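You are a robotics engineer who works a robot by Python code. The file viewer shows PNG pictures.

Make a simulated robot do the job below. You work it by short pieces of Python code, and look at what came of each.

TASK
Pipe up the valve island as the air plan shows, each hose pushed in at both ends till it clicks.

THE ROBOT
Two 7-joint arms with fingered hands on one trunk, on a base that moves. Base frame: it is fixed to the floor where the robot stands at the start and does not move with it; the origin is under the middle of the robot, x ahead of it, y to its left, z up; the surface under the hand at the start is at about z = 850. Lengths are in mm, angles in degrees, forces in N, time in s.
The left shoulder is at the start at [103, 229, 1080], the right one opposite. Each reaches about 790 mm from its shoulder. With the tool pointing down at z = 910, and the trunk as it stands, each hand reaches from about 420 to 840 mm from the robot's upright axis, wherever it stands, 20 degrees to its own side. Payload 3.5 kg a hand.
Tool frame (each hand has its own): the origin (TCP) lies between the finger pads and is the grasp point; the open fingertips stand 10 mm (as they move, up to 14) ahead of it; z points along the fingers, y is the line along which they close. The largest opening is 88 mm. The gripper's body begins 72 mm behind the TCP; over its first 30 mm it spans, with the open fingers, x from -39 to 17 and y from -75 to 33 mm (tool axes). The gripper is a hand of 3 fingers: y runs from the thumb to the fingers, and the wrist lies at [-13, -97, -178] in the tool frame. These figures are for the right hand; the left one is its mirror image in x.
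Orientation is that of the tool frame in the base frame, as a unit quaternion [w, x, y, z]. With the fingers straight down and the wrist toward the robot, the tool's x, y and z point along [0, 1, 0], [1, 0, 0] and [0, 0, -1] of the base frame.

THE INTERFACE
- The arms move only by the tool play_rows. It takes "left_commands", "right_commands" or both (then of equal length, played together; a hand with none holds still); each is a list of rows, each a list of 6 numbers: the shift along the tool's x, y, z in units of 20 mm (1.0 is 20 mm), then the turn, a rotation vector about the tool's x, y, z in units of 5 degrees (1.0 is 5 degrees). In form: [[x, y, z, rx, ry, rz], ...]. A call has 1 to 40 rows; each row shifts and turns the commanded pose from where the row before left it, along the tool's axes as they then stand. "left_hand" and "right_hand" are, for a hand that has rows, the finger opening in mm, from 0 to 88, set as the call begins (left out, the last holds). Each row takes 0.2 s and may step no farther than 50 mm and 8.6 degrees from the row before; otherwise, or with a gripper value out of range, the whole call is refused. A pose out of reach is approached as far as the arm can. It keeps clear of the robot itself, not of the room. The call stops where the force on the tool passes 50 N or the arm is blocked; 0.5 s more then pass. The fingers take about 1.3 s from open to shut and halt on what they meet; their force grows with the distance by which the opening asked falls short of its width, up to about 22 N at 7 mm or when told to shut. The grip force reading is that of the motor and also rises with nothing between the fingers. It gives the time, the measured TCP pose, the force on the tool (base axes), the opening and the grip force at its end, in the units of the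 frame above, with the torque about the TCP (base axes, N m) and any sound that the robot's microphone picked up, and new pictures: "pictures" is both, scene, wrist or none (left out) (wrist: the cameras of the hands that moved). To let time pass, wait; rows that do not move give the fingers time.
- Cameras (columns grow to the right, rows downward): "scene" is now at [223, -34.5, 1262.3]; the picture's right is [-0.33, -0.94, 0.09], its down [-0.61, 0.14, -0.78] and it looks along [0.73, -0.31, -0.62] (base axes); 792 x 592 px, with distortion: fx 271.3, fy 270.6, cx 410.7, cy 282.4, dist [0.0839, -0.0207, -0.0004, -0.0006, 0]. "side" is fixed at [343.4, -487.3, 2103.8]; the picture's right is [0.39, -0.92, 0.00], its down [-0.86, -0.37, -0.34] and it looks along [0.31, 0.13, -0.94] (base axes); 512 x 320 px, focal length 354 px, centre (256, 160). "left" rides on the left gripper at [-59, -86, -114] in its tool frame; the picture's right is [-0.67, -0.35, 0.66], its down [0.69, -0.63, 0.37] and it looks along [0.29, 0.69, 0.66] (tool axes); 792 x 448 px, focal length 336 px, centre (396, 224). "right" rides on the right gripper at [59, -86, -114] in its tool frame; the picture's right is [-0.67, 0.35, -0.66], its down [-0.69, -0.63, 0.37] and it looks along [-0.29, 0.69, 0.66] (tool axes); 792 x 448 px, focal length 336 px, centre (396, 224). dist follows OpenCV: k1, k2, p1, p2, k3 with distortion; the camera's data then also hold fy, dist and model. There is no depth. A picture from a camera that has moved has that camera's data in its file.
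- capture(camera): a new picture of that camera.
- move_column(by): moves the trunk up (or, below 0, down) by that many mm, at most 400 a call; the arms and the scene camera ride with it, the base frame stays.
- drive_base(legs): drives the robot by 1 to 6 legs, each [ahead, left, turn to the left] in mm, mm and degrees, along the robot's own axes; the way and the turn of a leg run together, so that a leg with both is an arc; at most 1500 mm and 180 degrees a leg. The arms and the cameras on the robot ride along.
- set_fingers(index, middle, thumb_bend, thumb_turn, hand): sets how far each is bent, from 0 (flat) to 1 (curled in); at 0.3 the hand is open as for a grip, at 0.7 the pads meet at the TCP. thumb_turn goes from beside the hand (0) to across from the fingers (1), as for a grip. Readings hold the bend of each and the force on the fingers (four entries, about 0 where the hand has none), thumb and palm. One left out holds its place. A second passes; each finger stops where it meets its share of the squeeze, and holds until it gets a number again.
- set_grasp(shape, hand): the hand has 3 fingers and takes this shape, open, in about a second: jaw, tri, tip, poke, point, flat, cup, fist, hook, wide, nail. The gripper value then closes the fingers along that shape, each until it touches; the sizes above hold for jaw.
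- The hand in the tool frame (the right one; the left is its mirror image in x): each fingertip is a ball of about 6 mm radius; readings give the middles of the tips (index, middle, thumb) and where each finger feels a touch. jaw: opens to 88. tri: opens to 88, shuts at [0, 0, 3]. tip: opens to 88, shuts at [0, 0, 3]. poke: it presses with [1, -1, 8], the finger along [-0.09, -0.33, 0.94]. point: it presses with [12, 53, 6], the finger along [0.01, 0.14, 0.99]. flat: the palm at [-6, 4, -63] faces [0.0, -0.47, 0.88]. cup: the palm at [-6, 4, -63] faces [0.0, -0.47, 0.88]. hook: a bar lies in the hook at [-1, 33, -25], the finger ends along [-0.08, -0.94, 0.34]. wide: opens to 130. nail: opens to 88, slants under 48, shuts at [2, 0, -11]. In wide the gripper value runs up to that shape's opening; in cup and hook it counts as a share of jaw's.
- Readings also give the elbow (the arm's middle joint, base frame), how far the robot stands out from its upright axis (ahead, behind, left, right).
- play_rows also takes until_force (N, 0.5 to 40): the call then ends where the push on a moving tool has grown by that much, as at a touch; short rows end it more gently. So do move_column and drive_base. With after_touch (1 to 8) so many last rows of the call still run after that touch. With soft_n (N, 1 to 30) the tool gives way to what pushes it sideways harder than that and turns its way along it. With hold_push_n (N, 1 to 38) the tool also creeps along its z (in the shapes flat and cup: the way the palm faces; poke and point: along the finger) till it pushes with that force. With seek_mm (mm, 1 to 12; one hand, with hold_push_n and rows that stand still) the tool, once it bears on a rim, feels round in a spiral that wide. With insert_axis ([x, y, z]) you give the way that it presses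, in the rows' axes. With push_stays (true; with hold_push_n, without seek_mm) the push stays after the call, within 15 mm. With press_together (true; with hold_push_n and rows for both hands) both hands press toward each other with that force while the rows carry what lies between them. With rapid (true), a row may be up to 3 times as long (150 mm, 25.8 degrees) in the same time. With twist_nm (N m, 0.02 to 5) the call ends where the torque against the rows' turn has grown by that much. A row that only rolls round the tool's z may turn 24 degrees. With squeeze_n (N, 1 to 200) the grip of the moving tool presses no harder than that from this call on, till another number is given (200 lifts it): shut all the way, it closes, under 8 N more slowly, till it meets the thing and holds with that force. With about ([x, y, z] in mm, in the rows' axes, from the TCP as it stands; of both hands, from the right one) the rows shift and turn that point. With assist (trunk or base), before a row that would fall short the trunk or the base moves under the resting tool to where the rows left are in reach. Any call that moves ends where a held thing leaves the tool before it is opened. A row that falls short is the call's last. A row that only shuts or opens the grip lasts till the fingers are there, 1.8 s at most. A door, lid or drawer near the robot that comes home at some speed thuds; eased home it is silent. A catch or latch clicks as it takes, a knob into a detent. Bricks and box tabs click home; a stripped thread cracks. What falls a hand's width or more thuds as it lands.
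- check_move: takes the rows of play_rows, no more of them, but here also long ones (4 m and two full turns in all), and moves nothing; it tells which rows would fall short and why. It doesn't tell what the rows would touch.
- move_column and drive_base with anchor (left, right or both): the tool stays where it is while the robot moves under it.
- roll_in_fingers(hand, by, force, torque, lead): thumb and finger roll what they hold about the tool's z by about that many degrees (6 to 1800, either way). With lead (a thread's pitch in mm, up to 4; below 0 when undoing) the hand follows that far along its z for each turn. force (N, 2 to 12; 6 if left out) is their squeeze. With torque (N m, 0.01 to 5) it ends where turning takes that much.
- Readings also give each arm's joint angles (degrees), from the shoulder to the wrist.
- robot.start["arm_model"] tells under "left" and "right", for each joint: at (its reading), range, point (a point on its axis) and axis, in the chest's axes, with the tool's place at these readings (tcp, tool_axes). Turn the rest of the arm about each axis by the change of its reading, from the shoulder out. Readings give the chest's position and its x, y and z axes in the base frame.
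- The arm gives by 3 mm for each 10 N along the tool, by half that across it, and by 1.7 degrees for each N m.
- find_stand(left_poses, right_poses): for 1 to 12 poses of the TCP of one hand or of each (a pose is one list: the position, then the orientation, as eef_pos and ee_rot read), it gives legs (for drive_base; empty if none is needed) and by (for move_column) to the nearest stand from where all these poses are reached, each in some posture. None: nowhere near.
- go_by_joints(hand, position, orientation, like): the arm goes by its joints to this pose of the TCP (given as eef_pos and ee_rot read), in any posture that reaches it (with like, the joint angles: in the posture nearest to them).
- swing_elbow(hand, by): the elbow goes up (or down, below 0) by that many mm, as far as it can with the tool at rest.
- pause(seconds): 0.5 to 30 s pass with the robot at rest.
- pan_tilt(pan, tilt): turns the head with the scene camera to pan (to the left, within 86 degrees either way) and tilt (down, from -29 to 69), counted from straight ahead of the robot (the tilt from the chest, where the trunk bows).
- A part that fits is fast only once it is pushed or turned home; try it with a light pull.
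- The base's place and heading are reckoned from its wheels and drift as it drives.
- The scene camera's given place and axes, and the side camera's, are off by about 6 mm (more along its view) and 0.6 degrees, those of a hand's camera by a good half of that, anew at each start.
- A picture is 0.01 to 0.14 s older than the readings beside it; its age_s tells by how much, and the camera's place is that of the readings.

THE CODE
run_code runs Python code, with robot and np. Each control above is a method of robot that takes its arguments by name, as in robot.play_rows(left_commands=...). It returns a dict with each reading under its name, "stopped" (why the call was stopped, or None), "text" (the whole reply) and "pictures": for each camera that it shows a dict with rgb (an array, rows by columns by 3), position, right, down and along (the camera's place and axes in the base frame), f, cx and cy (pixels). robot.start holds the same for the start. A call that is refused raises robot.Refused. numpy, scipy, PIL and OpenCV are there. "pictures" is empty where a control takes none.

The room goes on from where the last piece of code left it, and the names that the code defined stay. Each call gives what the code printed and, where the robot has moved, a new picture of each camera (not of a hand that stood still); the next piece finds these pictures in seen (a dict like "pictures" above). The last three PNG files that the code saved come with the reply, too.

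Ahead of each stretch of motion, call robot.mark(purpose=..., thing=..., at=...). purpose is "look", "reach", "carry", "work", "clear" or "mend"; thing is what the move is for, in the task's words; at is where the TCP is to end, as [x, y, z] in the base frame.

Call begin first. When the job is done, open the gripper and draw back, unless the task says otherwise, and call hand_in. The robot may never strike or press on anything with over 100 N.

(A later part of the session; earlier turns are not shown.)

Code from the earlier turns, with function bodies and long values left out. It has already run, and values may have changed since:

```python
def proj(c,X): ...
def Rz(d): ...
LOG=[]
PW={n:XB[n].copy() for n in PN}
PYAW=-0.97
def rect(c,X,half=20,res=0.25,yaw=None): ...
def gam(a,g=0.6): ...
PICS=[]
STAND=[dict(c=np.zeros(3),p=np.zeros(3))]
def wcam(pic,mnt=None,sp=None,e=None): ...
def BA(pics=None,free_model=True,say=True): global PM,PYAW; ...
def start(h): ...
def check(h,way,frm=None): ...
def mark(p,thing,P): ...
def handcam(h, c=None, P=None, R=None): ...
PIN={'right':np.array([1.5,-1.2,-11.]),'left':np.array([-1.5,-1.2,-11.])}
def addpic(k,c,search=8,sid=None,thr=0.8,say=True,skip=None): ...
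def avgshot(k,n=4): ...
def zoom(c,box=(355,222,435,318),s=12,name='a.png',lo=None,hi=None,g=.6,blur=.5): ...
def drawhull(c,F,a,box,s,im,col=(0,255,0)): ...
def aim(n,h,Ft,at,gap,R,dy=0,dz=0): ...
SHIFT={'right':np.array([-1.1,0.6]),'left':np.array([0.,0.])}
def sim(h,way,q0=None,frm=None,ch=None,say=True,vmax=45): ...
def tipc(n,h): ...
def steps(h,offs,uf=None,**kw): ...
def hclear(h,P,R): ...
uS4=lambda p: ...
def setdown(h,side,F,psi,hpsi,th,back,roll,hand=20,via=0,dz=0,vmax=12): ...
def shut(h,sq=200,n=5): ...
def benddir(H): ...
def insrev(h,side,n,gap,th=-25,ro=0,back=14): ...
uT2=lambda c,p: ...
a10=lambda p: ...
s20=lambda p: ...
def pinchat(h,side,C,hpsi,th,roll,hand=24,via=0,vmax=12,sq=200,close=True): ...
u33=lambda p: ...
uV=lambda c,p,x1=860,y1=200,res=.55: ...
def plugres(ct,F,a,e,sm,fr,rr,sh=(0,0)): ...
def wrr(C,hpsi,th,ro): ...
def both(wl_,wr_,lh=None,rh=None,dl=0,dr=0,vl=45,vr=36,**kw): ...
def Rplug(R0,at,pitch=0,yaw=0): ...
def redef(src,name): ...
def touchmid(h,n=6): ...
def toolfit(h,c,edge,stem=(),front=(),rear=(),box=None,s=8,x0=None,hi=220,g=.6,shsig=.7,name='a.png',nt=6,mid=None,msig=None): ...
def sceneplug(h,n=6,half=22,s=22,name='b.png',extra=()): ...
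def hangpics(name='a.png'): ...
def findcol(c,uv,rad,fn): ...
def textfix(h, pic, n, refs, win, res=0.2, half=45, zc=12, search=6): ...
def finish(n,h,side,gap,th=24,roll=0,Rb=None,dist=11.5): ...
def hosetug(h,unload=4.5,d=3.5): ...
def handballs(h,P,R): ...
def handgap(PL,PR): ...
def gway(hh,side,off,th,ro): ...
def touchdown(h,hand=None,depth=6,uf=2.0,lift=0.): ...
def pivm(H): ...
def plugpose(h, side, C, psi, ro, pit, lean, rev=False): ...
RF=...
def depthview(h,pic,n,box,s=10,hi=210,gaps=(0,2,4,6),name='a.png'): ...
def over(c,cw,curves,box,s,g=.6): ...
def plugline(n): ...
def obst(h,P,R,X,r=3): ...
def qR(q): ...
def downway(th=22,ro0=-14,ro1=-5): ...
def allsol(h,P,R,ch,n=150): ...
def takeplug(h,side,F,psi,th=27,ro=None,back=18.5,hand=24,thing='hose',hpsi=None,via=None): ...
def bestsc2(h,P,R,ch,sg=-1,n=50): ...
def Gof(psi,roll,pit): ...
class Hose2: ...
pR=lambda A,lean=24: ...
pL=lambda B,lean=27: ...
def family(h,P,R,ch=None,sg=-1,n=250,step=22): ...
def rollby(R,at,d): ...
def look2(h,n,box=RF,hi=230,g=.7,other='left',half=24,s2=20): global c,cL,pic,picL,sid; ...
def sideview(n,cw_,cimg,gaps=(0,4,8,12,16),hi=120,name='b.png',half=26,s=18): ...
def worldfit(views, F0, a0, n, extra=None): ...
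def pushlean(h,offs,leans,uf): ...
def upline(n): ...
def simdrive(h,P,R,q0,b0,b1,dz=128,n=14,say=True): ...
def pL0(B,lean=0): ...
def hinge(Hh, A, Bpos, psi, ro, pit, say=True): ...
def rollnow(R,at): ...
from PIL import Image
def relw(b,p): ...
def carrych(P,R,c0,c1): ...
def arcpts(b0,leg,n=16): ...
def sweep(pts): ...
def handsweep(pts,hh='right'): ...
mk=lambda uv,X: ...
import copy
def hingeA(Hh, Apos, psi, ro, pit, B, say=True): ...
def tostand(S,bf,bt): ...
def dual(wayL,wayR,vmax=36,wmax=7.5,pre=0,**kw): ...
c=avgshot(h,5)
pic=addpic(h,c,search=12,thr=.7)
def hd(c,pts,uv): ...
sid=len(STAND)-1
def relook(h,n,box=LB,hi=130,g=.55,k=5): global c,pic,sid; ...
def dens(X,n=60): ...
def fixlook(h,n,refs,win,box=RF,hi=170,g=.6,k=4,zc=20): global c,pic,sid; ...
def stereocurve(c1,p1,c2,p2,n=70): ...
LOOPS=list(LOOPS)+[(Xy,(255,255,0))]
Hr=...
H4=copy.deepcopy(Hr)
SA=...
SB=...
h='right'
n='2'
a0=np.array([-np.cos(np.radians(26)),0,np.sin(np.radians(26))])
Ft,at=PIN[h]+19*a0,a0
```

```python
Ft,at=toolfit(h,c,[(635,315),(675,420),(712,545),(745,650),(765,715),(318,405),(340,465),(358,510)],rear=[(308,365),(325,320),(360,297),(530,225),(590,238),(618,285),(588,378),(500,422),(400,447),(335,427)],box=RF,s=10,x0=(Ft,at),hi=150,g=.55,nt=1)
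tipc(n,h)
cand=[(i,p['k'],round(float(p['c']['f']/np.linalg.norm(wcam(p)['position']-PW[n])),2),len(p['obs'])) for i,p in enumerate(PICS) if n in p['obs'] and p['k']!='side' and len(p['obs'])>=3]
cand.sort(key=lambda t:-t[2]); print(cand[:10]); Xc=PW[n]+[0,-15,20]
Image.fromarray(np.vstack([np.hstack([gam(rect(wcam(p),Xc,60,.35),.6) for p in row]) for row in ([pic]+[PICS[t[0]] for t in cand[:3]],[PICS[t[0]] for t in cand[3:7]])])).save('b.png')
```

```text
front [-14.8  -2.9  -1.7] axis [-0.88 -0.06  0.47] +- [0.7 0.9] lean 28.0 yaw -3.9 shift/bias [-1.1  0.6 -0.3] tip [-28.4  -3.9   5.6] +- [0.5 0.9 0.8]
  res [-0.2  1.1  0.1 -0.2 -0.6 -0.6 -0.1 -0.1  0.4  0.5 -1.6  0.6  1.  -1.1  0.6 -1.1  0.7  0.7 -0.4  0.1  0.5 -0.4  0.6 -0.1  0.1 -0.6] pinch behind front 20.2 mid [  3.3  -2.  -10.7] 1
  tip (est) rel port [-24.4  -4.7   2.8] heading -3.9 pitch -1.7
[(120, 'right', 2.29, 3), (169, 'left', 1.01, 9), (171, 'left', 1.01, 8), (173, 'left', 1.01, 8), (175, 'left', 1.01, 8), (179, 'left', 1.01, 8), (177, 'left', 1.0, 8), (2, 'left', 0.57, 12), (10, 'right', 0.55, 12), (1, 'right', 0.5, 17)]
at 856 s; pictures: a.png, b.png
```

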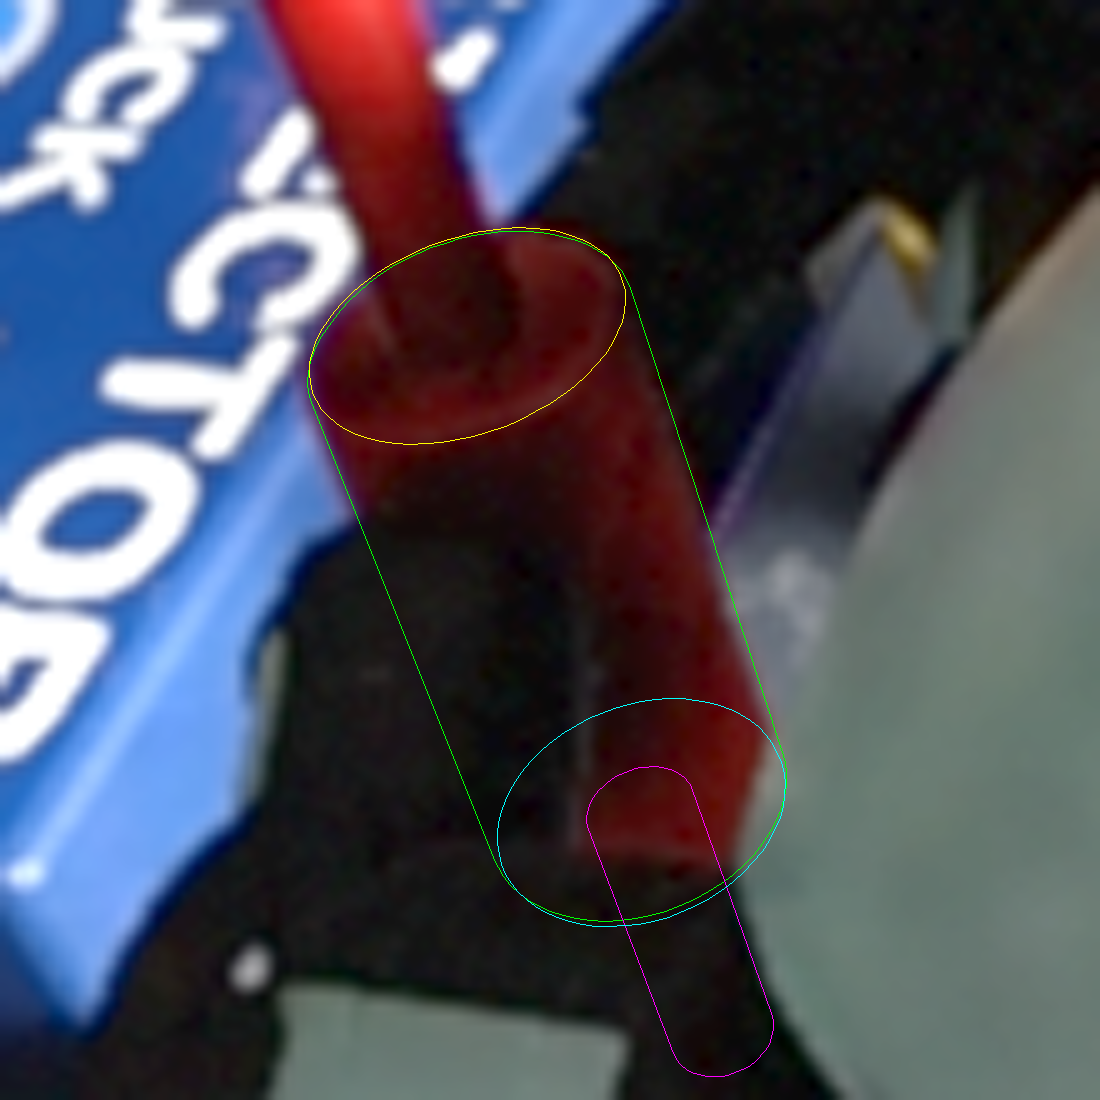

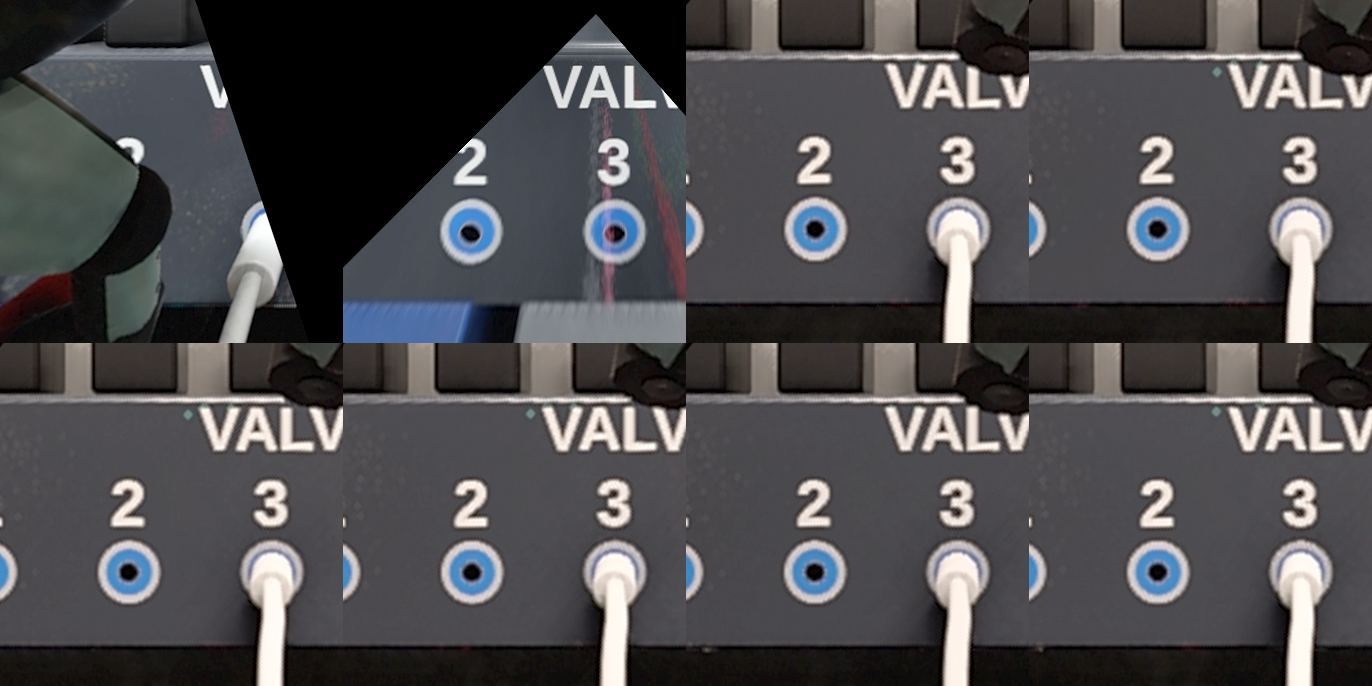

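```python
c=avgshot(h,12); ct=handcam(h,c,np.zeros(3),np.eye(3)); ct['cx']-=SHIFT[h][0]; ct['cy']-=SHIFT[h][1]
b2=(395,280,435,325); im1=zoom(c,b2,20,None,hi=140,g=.6); Image.fromarray(np.hstack([im1,drawhull(ct,Ft,at,b2,20,im1.copy())])).save('a.png')
cs=avgshot('scene',12); p_=addpic('scene',cs,say=False); BA([p for p in PICS if p['s']==sid][-10:],free_model=False,say=False); cw_=wcam(p_)
P,R=start(h); Fw=P+R@Ft; aw=R@at; u=proj(cw_,Fw-14*aw)[0]; bx=(int(u[0]-14),int(u[1]-18),int(u[0]+14),int(u[1]+22)); c2=dict(cw_); c2['cx']+=.5; c2['cy']+=.5
im=zoom(cs,bx,24,None,lo=0,hi=90,g=.6,blur=.1); Image.fromarray(np.hstack([im,drawhull(c2,Fw,aw,bx,24,im.copy())])).save('b.png'); print(bx)
```

```text
(383, 137, 411, 177)
at 856 s; pictures: a.png, b.png
```

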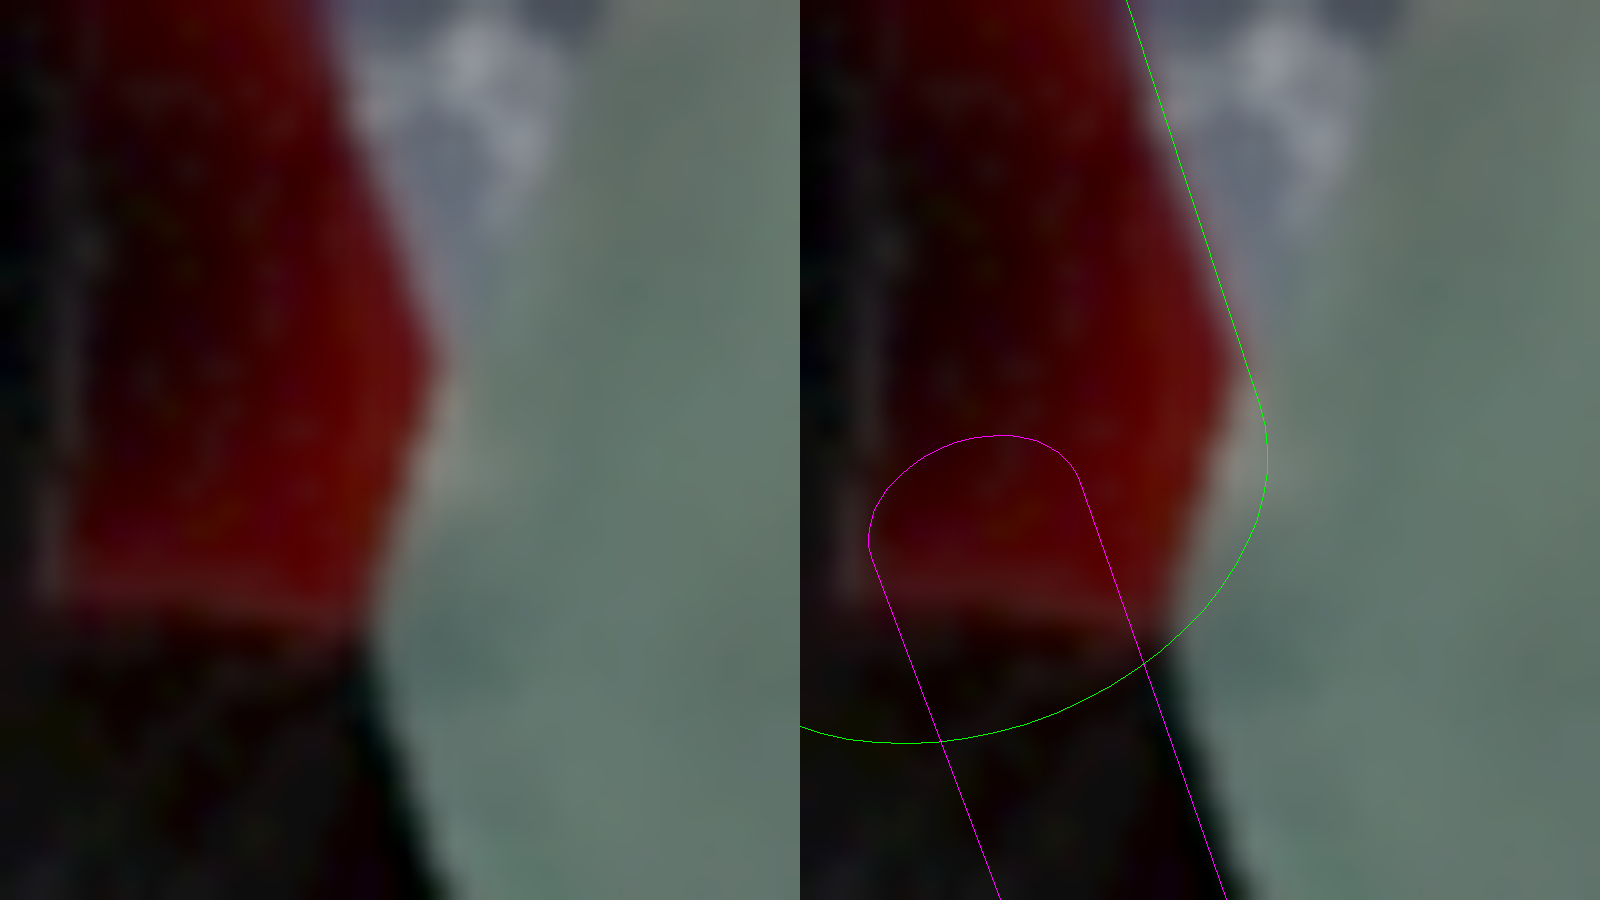

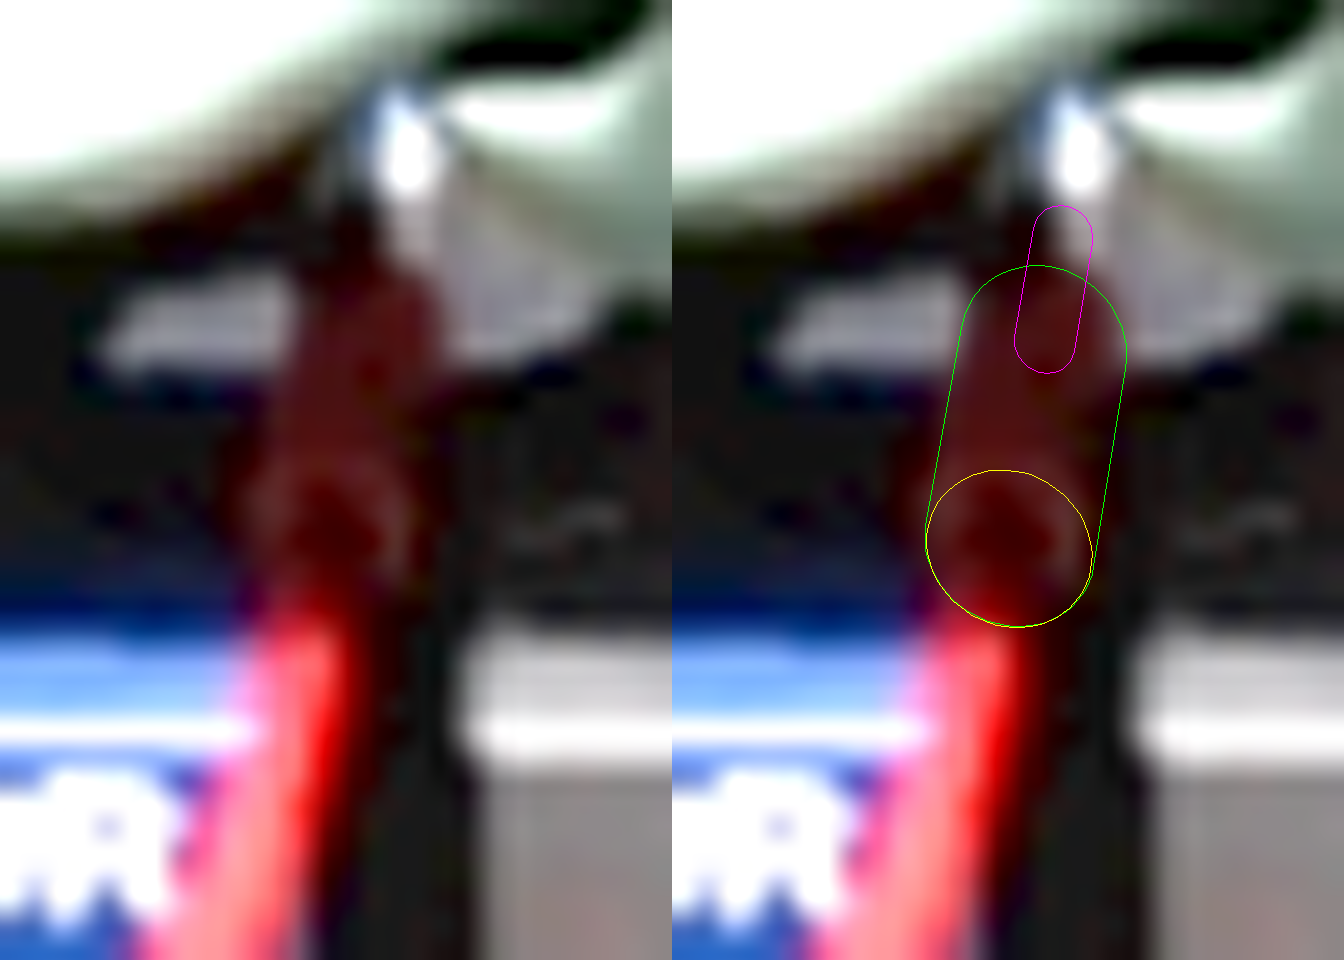

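```python
P,R=start(h); Rn=Rz(3)@R; Pn,_=aim(n,h,Ft,at,6,Rn,-.4,0); PL,RL=start('left'); mark('carry','red hose',Pn)
r=dual([(PL+[16,-6,-4],RL)],[(Pn,Rn)],vmax=8)
refs=[169,171,175,120]; win=(-10,44,14,62)
fixlook(h,n,refs,win,box=RF,hi=150,g=.55,k=6)
def scenezoom(h,k=8,hi=120,name='b.png',w=(14,18,14,22),s=24):
    cs=avgshot('scene',k); p_=addpic('scene',cs,say=False); BA([p for p in PICS if p['s']==len(STAND)-1][-10:],free_model=False,say=False); cw_=wcam(p_)
    P,R=start(h); Fw=P+R@Ft; aw=R@at; u=proj(cw_,Fw-14*aw)[0]; bx=(int(u[0]-w[0]),int(u[1]-w[1]),int(u[0]+w[2]),int(u[1]+w[3])); c2=dict(cw_); c2['cx']+=.5; c2['cy']+=.5
    im=zoom(cs,bx,s,None,lo=0,hi=hi,g=.6,blur=.1); Image.fromarray(np.hstack([im,drawhull(c2,Fw,aw,bx,s,im.copy())])).save(name); return cw_,bx
cw_,bx=scenezoom(h)
```

```text
rows 3
left t=857.1 P=[ 734.4  -33.7 1266.6] F=[-0.5  0.8 -1. ] M=[-0.01  0.02  0.03] w=8.1 g=10.0 q=[ 96  76 -78 115 -12 -25  40] el=[ 389.  305. 1268.] err=[-2.4 -3.9  0.1] 0.3deg
  tips [[-2.9, 7.4, -11.0], [7.1, -2.9, -48.7], [-1.7, -12.4, -12.6]] ff [8.0, 0.0, 0.0, 0.1, 8.2, 0.1] touch [[-3.6, 4.7, -11.0], None, [-2.3, -9.4, -12.0]]
right t=857.1 P=[ 793.6 -122.  1020.4] F=[ 0.1 -0.3 -0.4] M=[ 0.   -0.01 -0.04] w=7.9 g=9.8 q=[ 81  16 -38  52  92 -80 -39] el=[ 495. -372. 1131.] err=[-1.2  1.3  0.3] 0.4deg
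  tips [[2.9, 7.5, -10.1], [-6.9, -2.4, -49.3], [2.8, -13.0, -11.6]] ff [9.3, 0.0, 0.0, 0.1, 9.3, 0.0] touch [[2.6, 5.1, -10.6], None, [3.5, -8.5, -10.9]]
[[-2.4, 0.0, 0.89], [-2.2, 0.0, 0.89], [-2.2, 0.0, 0.91], [-2.2, -0.4, 0.73]]
{'OUT': [-0.1, 0.1], 'SUCK': [0.1, -0.0], 'BLOW': [-0.0, -0.1], '2': [0.0, -0.1]}
cam [ 796.1 -122.4 1019.2] read [ 793.7 -122.2 1020.4] used [ 795.3 -122.6 1019.6]
  tip (est) rel port [-5.5  0.4 -0.4] heading -0.7 pitch -1.5
at 857 s; pictures: scene, right, left, side, a.png, b.png
```

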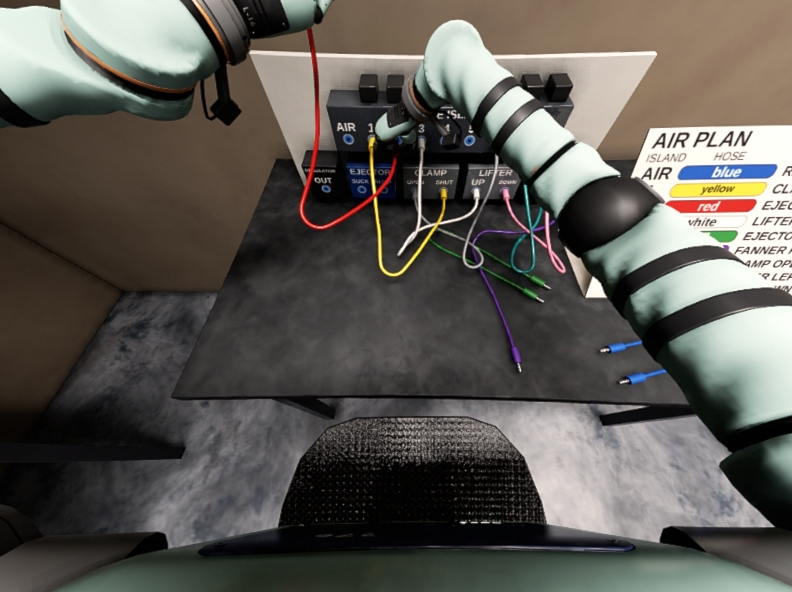

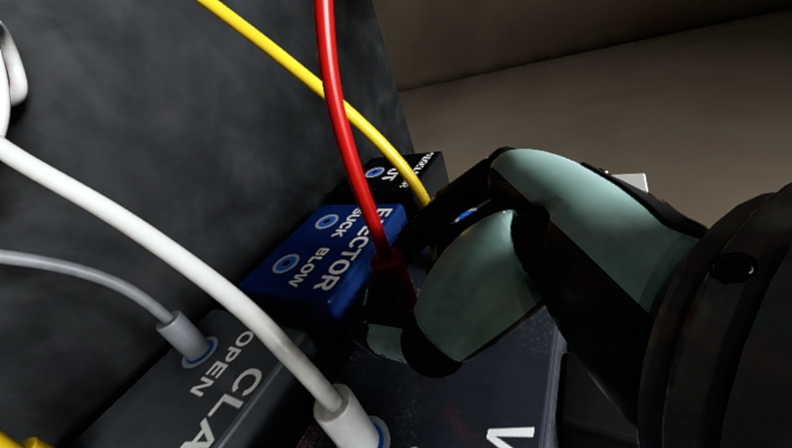

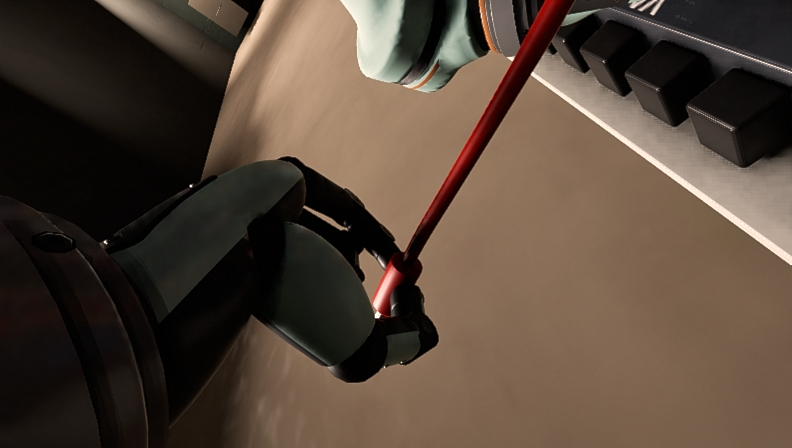

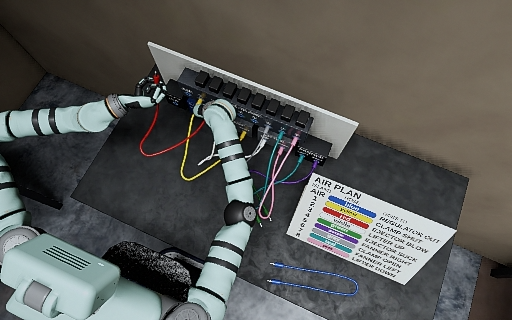

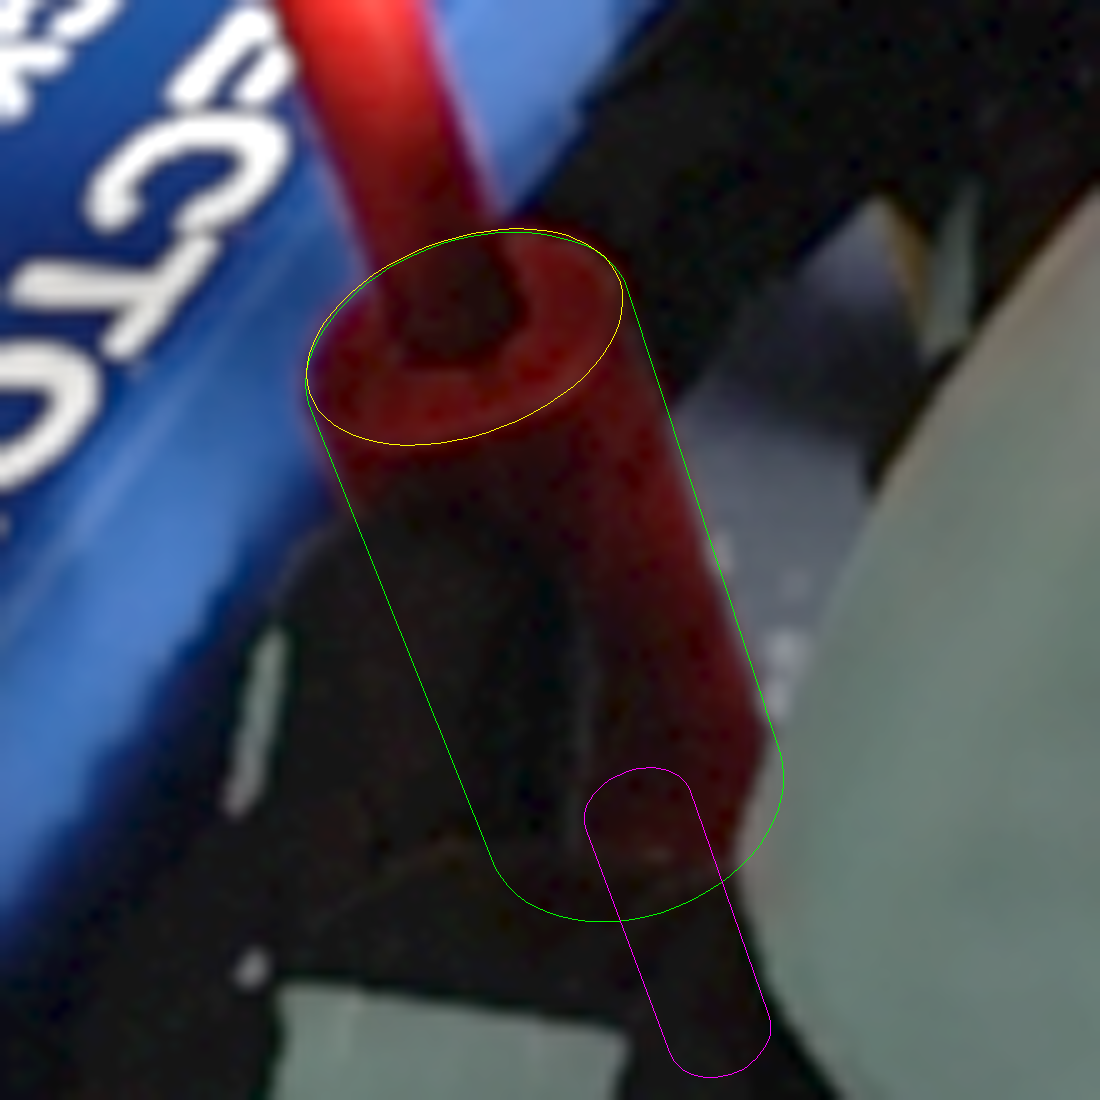

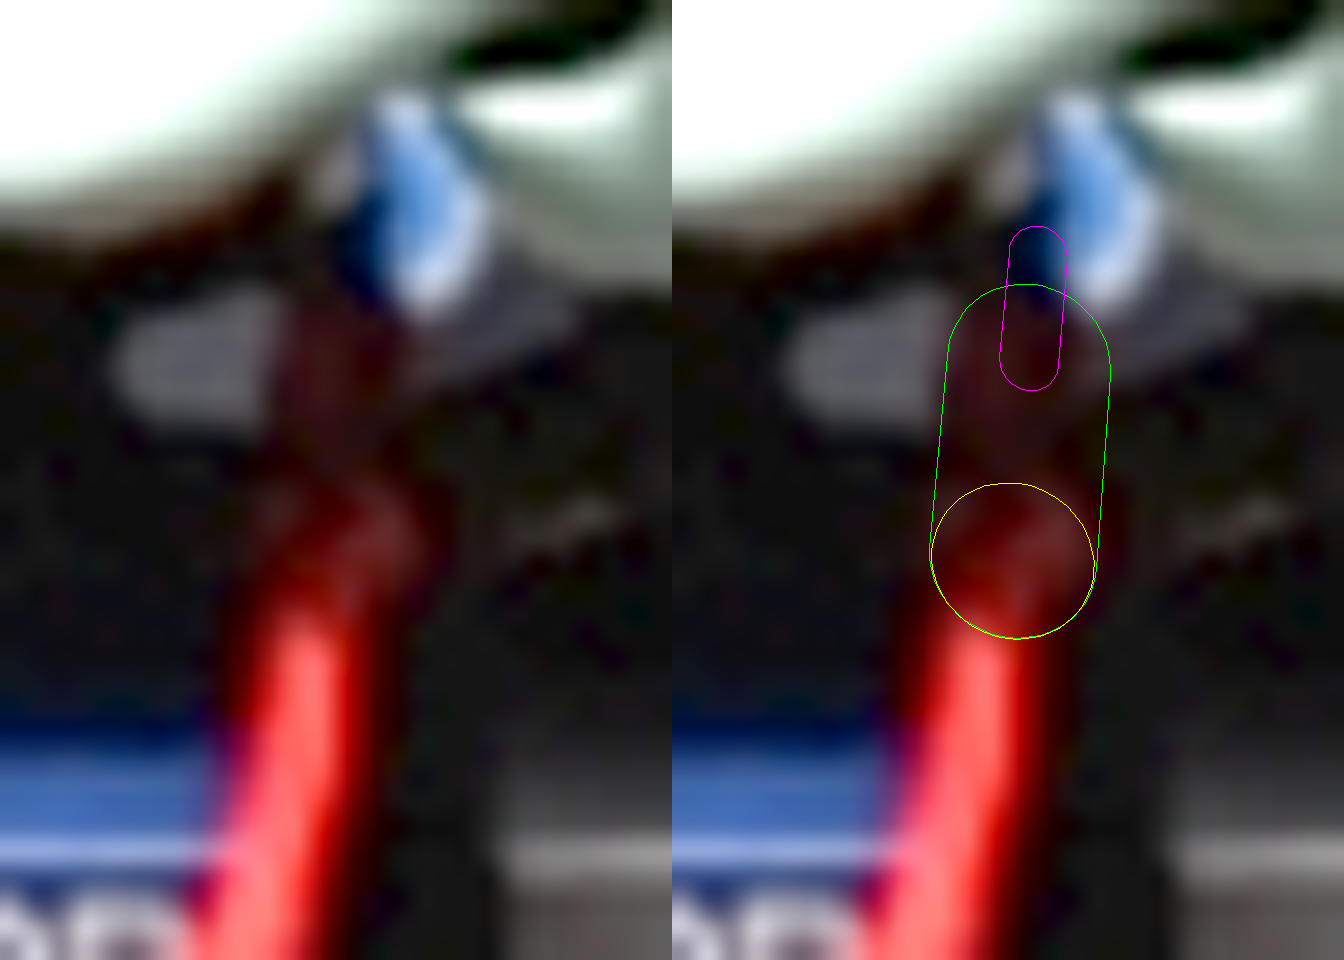

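```python
mark('work','red hose',start(h)[0]+[21,0,0])
r=steps(h,[(2.5,-.8,.7),(4.5,-.9,.7),(6.5,-.9,.7),(8.5,-.9,.6),(10.5,-1,.3),(12.5,-1.1,0)],uf=5)
fixlook(h,n,refs,win,box=RF,hi=150,g=.55,k=3)
```

```text
right t=858.7 P=[ 801.4 -124.5 1021.4] F=[-0.6 -0.9 -1.5] M=[-0.02 -0.01 -0.05] w=7.3 g=16.5 q=[ 83  15 -37  48  92 -79 -42] el=[ 499. -367. 1135.] err=[-6.3 -0.7  1.8] 0.3deg
  STOPPED: stopped in row 6 (right hand): the force on the tool changed by as much as was asked; the commanded pose now lies on the row's line, as far along as the tool got
   left_touch : [[-4.0, 4.9, -10.5], None, [-1.8, -8.8, -11.8]]
   right_touch : [[4.9, 4.7, -11.3], None, [1.5, -8.6, -11.2]]
   right joints allow a turn about the tool's z of : [150.0, -10.0]
   stopped in row 6 (right hand) : the force on the tool changed by as much as was asked; the commanded pose now lies on the row's line, as far along as the tool got
  tips [[5.6, 7.7, -10.2], [-6.9, -2.4, -49.3], [2.3, -13.1, -11.8]] ff [13.8, 0.0, 0.1, 0.0, 15.4, 0.0] touch [[4.9, 4.7, -11.3], None, [1.5, -8.6, -11.2]]
[[-0.4, 0.4, 0.9], [-0.2, 0.4, 0.9], [-0.2, 0.4, 0.92], [-0.2, 0.0, 0.79]]
{'OUT': [0.0, 0.0], 'SUCK': [0.1, -0.1], 'BLOW': [-0.1, 0.0], '2': [0.0, -0.0]}
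cam [ 803.  -123.6 1020.4] read [ 801.4 -124.5 1021.4] used [ 802.6 -123.9 1020.7]
  tip (est) rel port [ 1.8 -0.8  0.8] heading -0.7 pitch -1.4
at 859 s; pictures: scene, right, side, a.png
```

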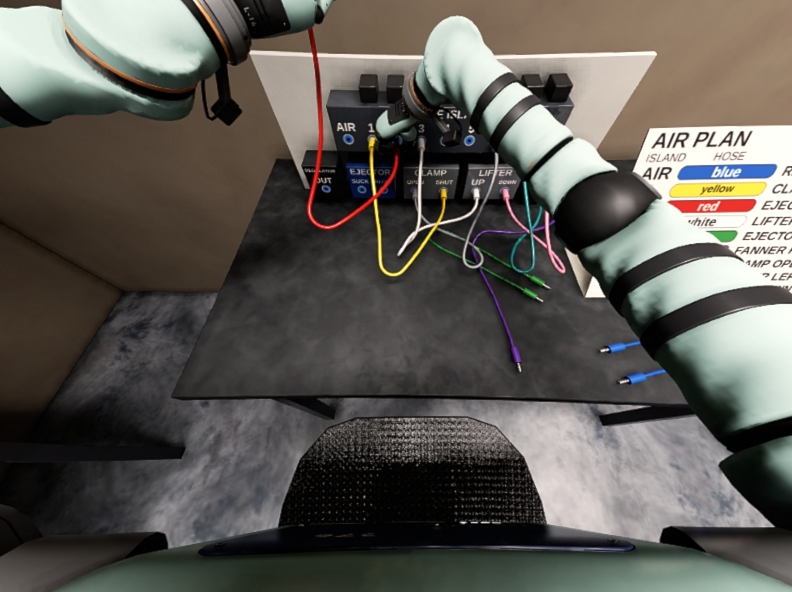

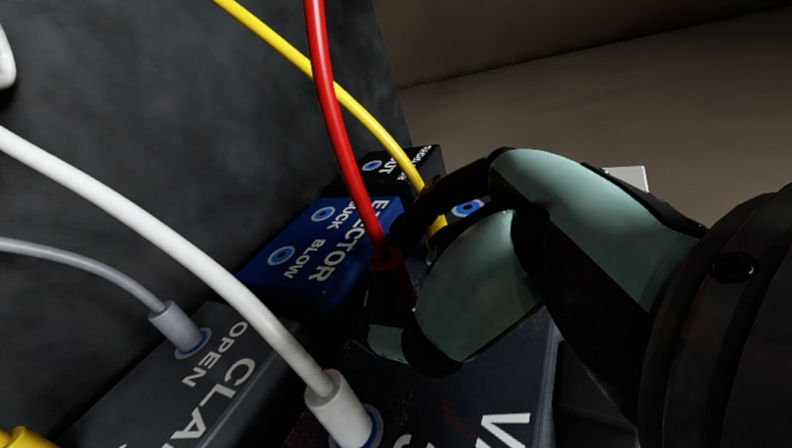

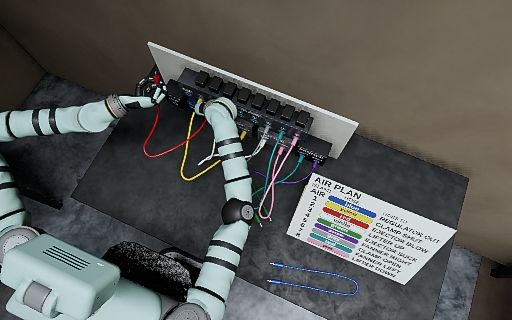

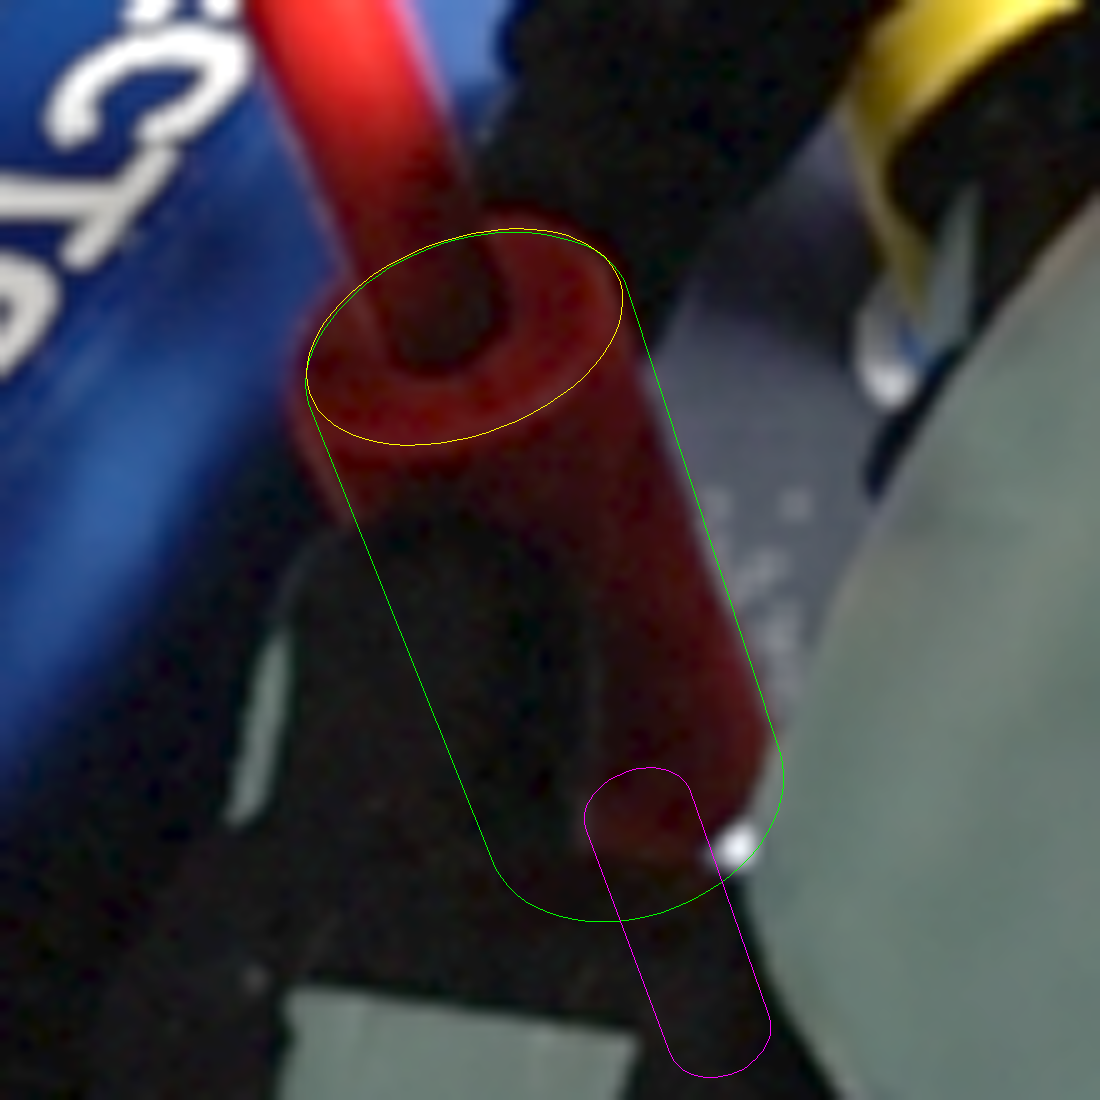

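```python
Image.fromarray(zoom(c,(370,150,520,290),8,None,hi=150,g=.5)).save('a.png')
cw_,bx=scenezoom(h,hi=200,w=(36,26,32,22),s=12)
sd=avgshot('side',6); Image.fromarray(zoom(sd,(185,85,240,135),18,None,hi=220,g=.6)).save('c.png')
```

```text
at 859 s; pictures: a.png, b.png, c.png
```

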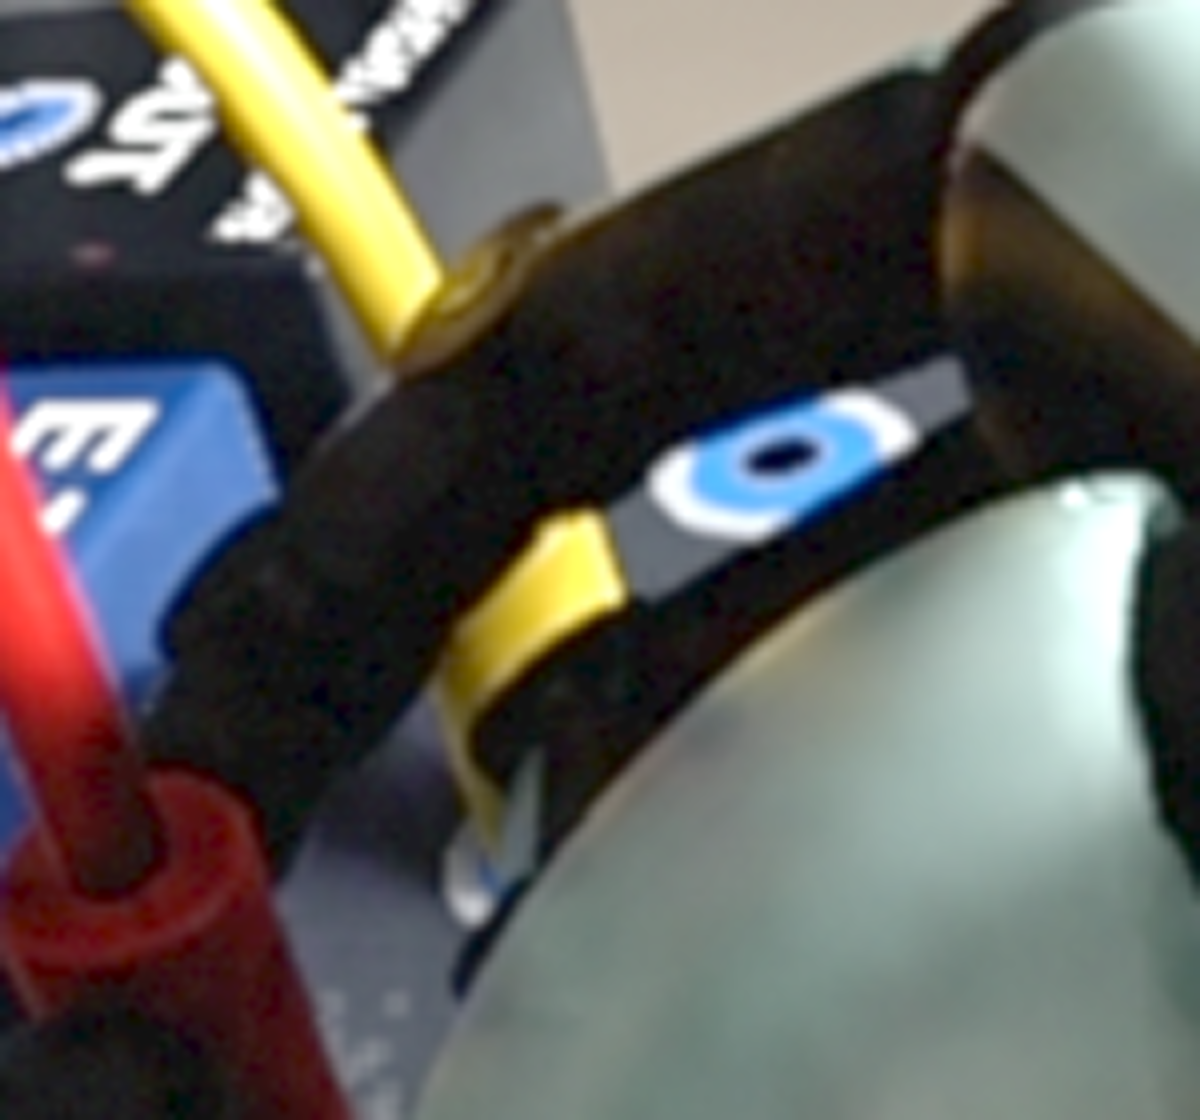

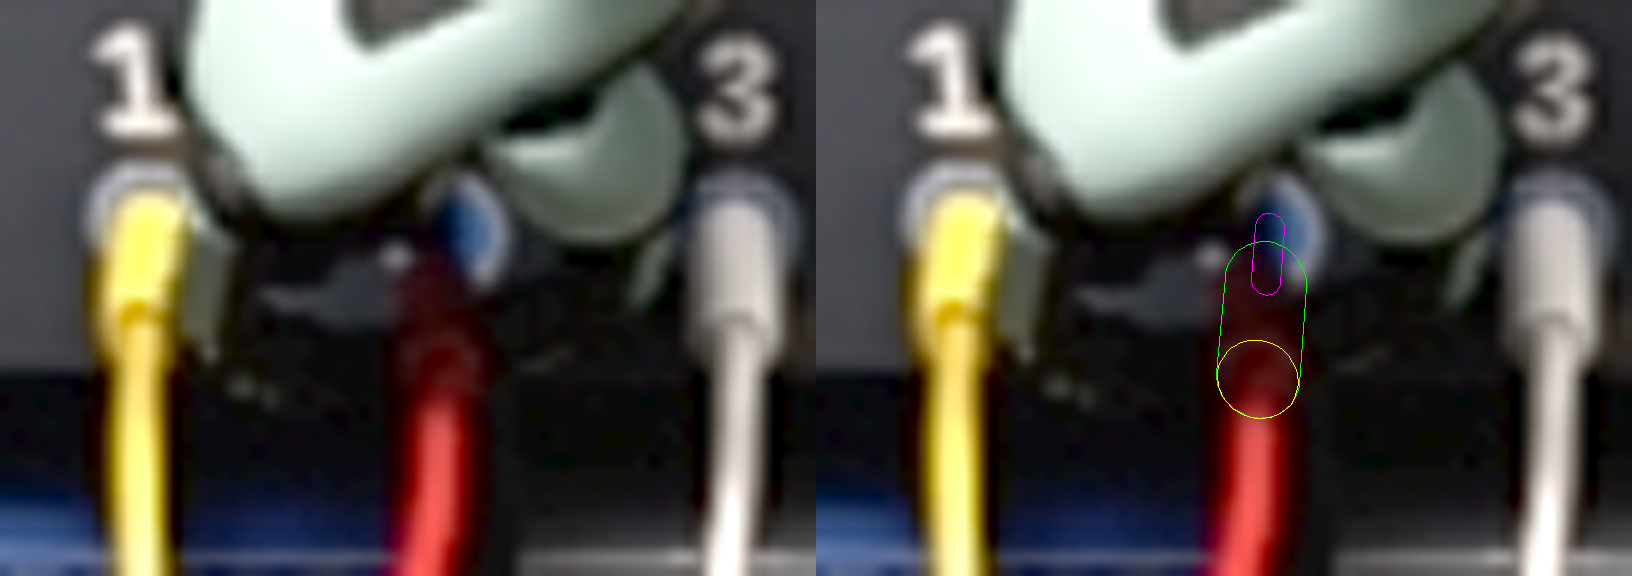

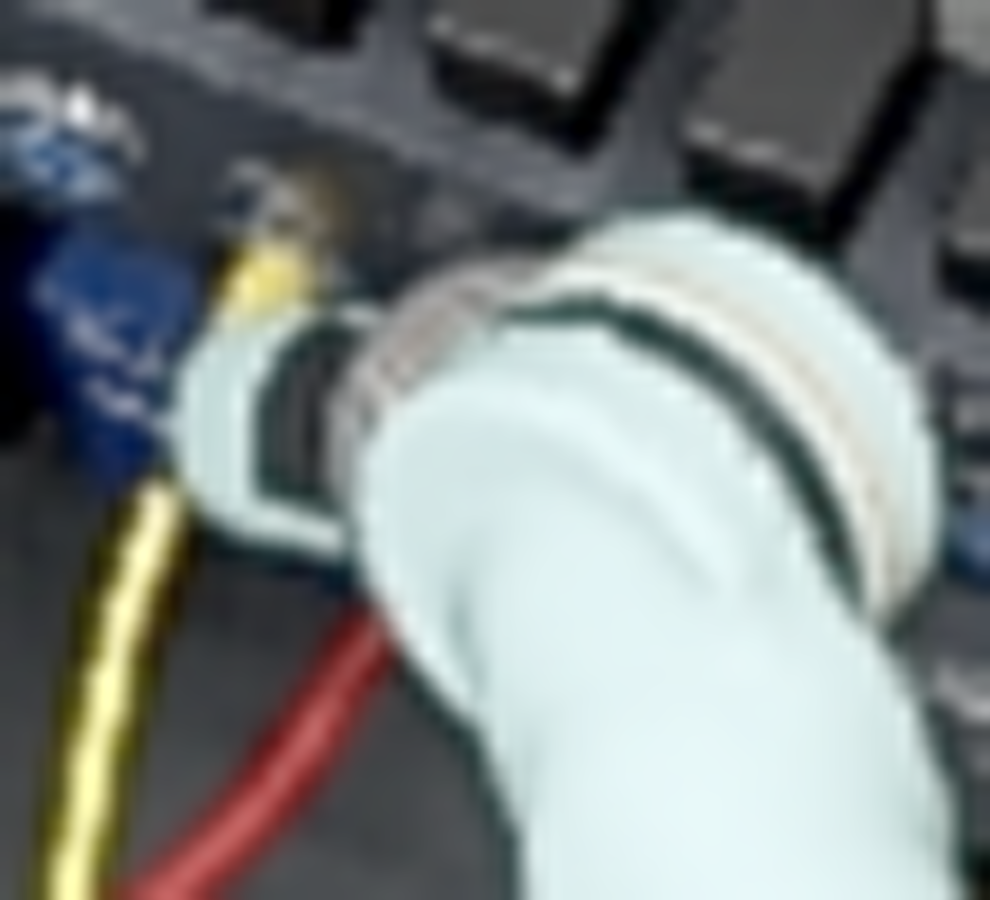

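```python
c=avgshot(h,10); Image.fromarray(zoom(c,RF,10,None,hi=110,g=.5)).save('a.png')
cw_,bx=scenezoom(h,k=12,hi=90)
# where is the knuckle: intersect the rays of its outer edge with nearby points
P,R=start(h); print((R.T@(PW['1']+Rz(PYAW)@[-28.4,-7,0]-P)).round(1),(R.T@(PW['1']+Rz(PYAW)@[-28.4,0,7]-P)).round(1),(R.T@(PW['3']+Rz(PYAW)@[-28.4,7,0]-P)).round(1))
for tag,r_ in LOG:
    for hh in ('left','right'):
        t=r_.get(hh+'_touch')
        if t and r_.get(hh+'_shape')=='nail':
            for j,p in enumerate(t):
                if p and (abs(p[1])>15): print(hh,j,p,r_['t'])
```

```text
[-4.4 41.3 -8.9] [ -8.1  47.8 -15.4] [  2.  -44.3  -5.6]
left 0 [-3.1, 27.7, -4.1] 126.7
left 2 [-6.0, -18.4, -8.0] 174.6
left 2 [-6.6, -16.1, -4.9] 211.0
left 1 [9.0, 20.8, -25.4] 259.0
left 2 [-5.8, -16.1, -4.5] 298.7
left 2 [1.1, -31.5, -11.5] 311.4
left 2 [0.6, -35.5, -10.7] 312.5
left 0 [-3.8, 18.7, -4.3] 314.9
left 2 [3.8, -39.2, -19.1] 314.9
left 2 [0.8, -31.3, -20.7] 317.3
right 0 [-1.7, 32.4, -13.3] 357.0
left 0 [-5.9, 17.8, -8.0] 788.4
left 1 [14.2, 19.7, -23.2] 816.5
left 2 [-5.6, -15.4, -4.8] 837.1
right 2 [6.9, -15.2, -4.5] 848.2
at 859 s; pictures: a.png, b.png
```

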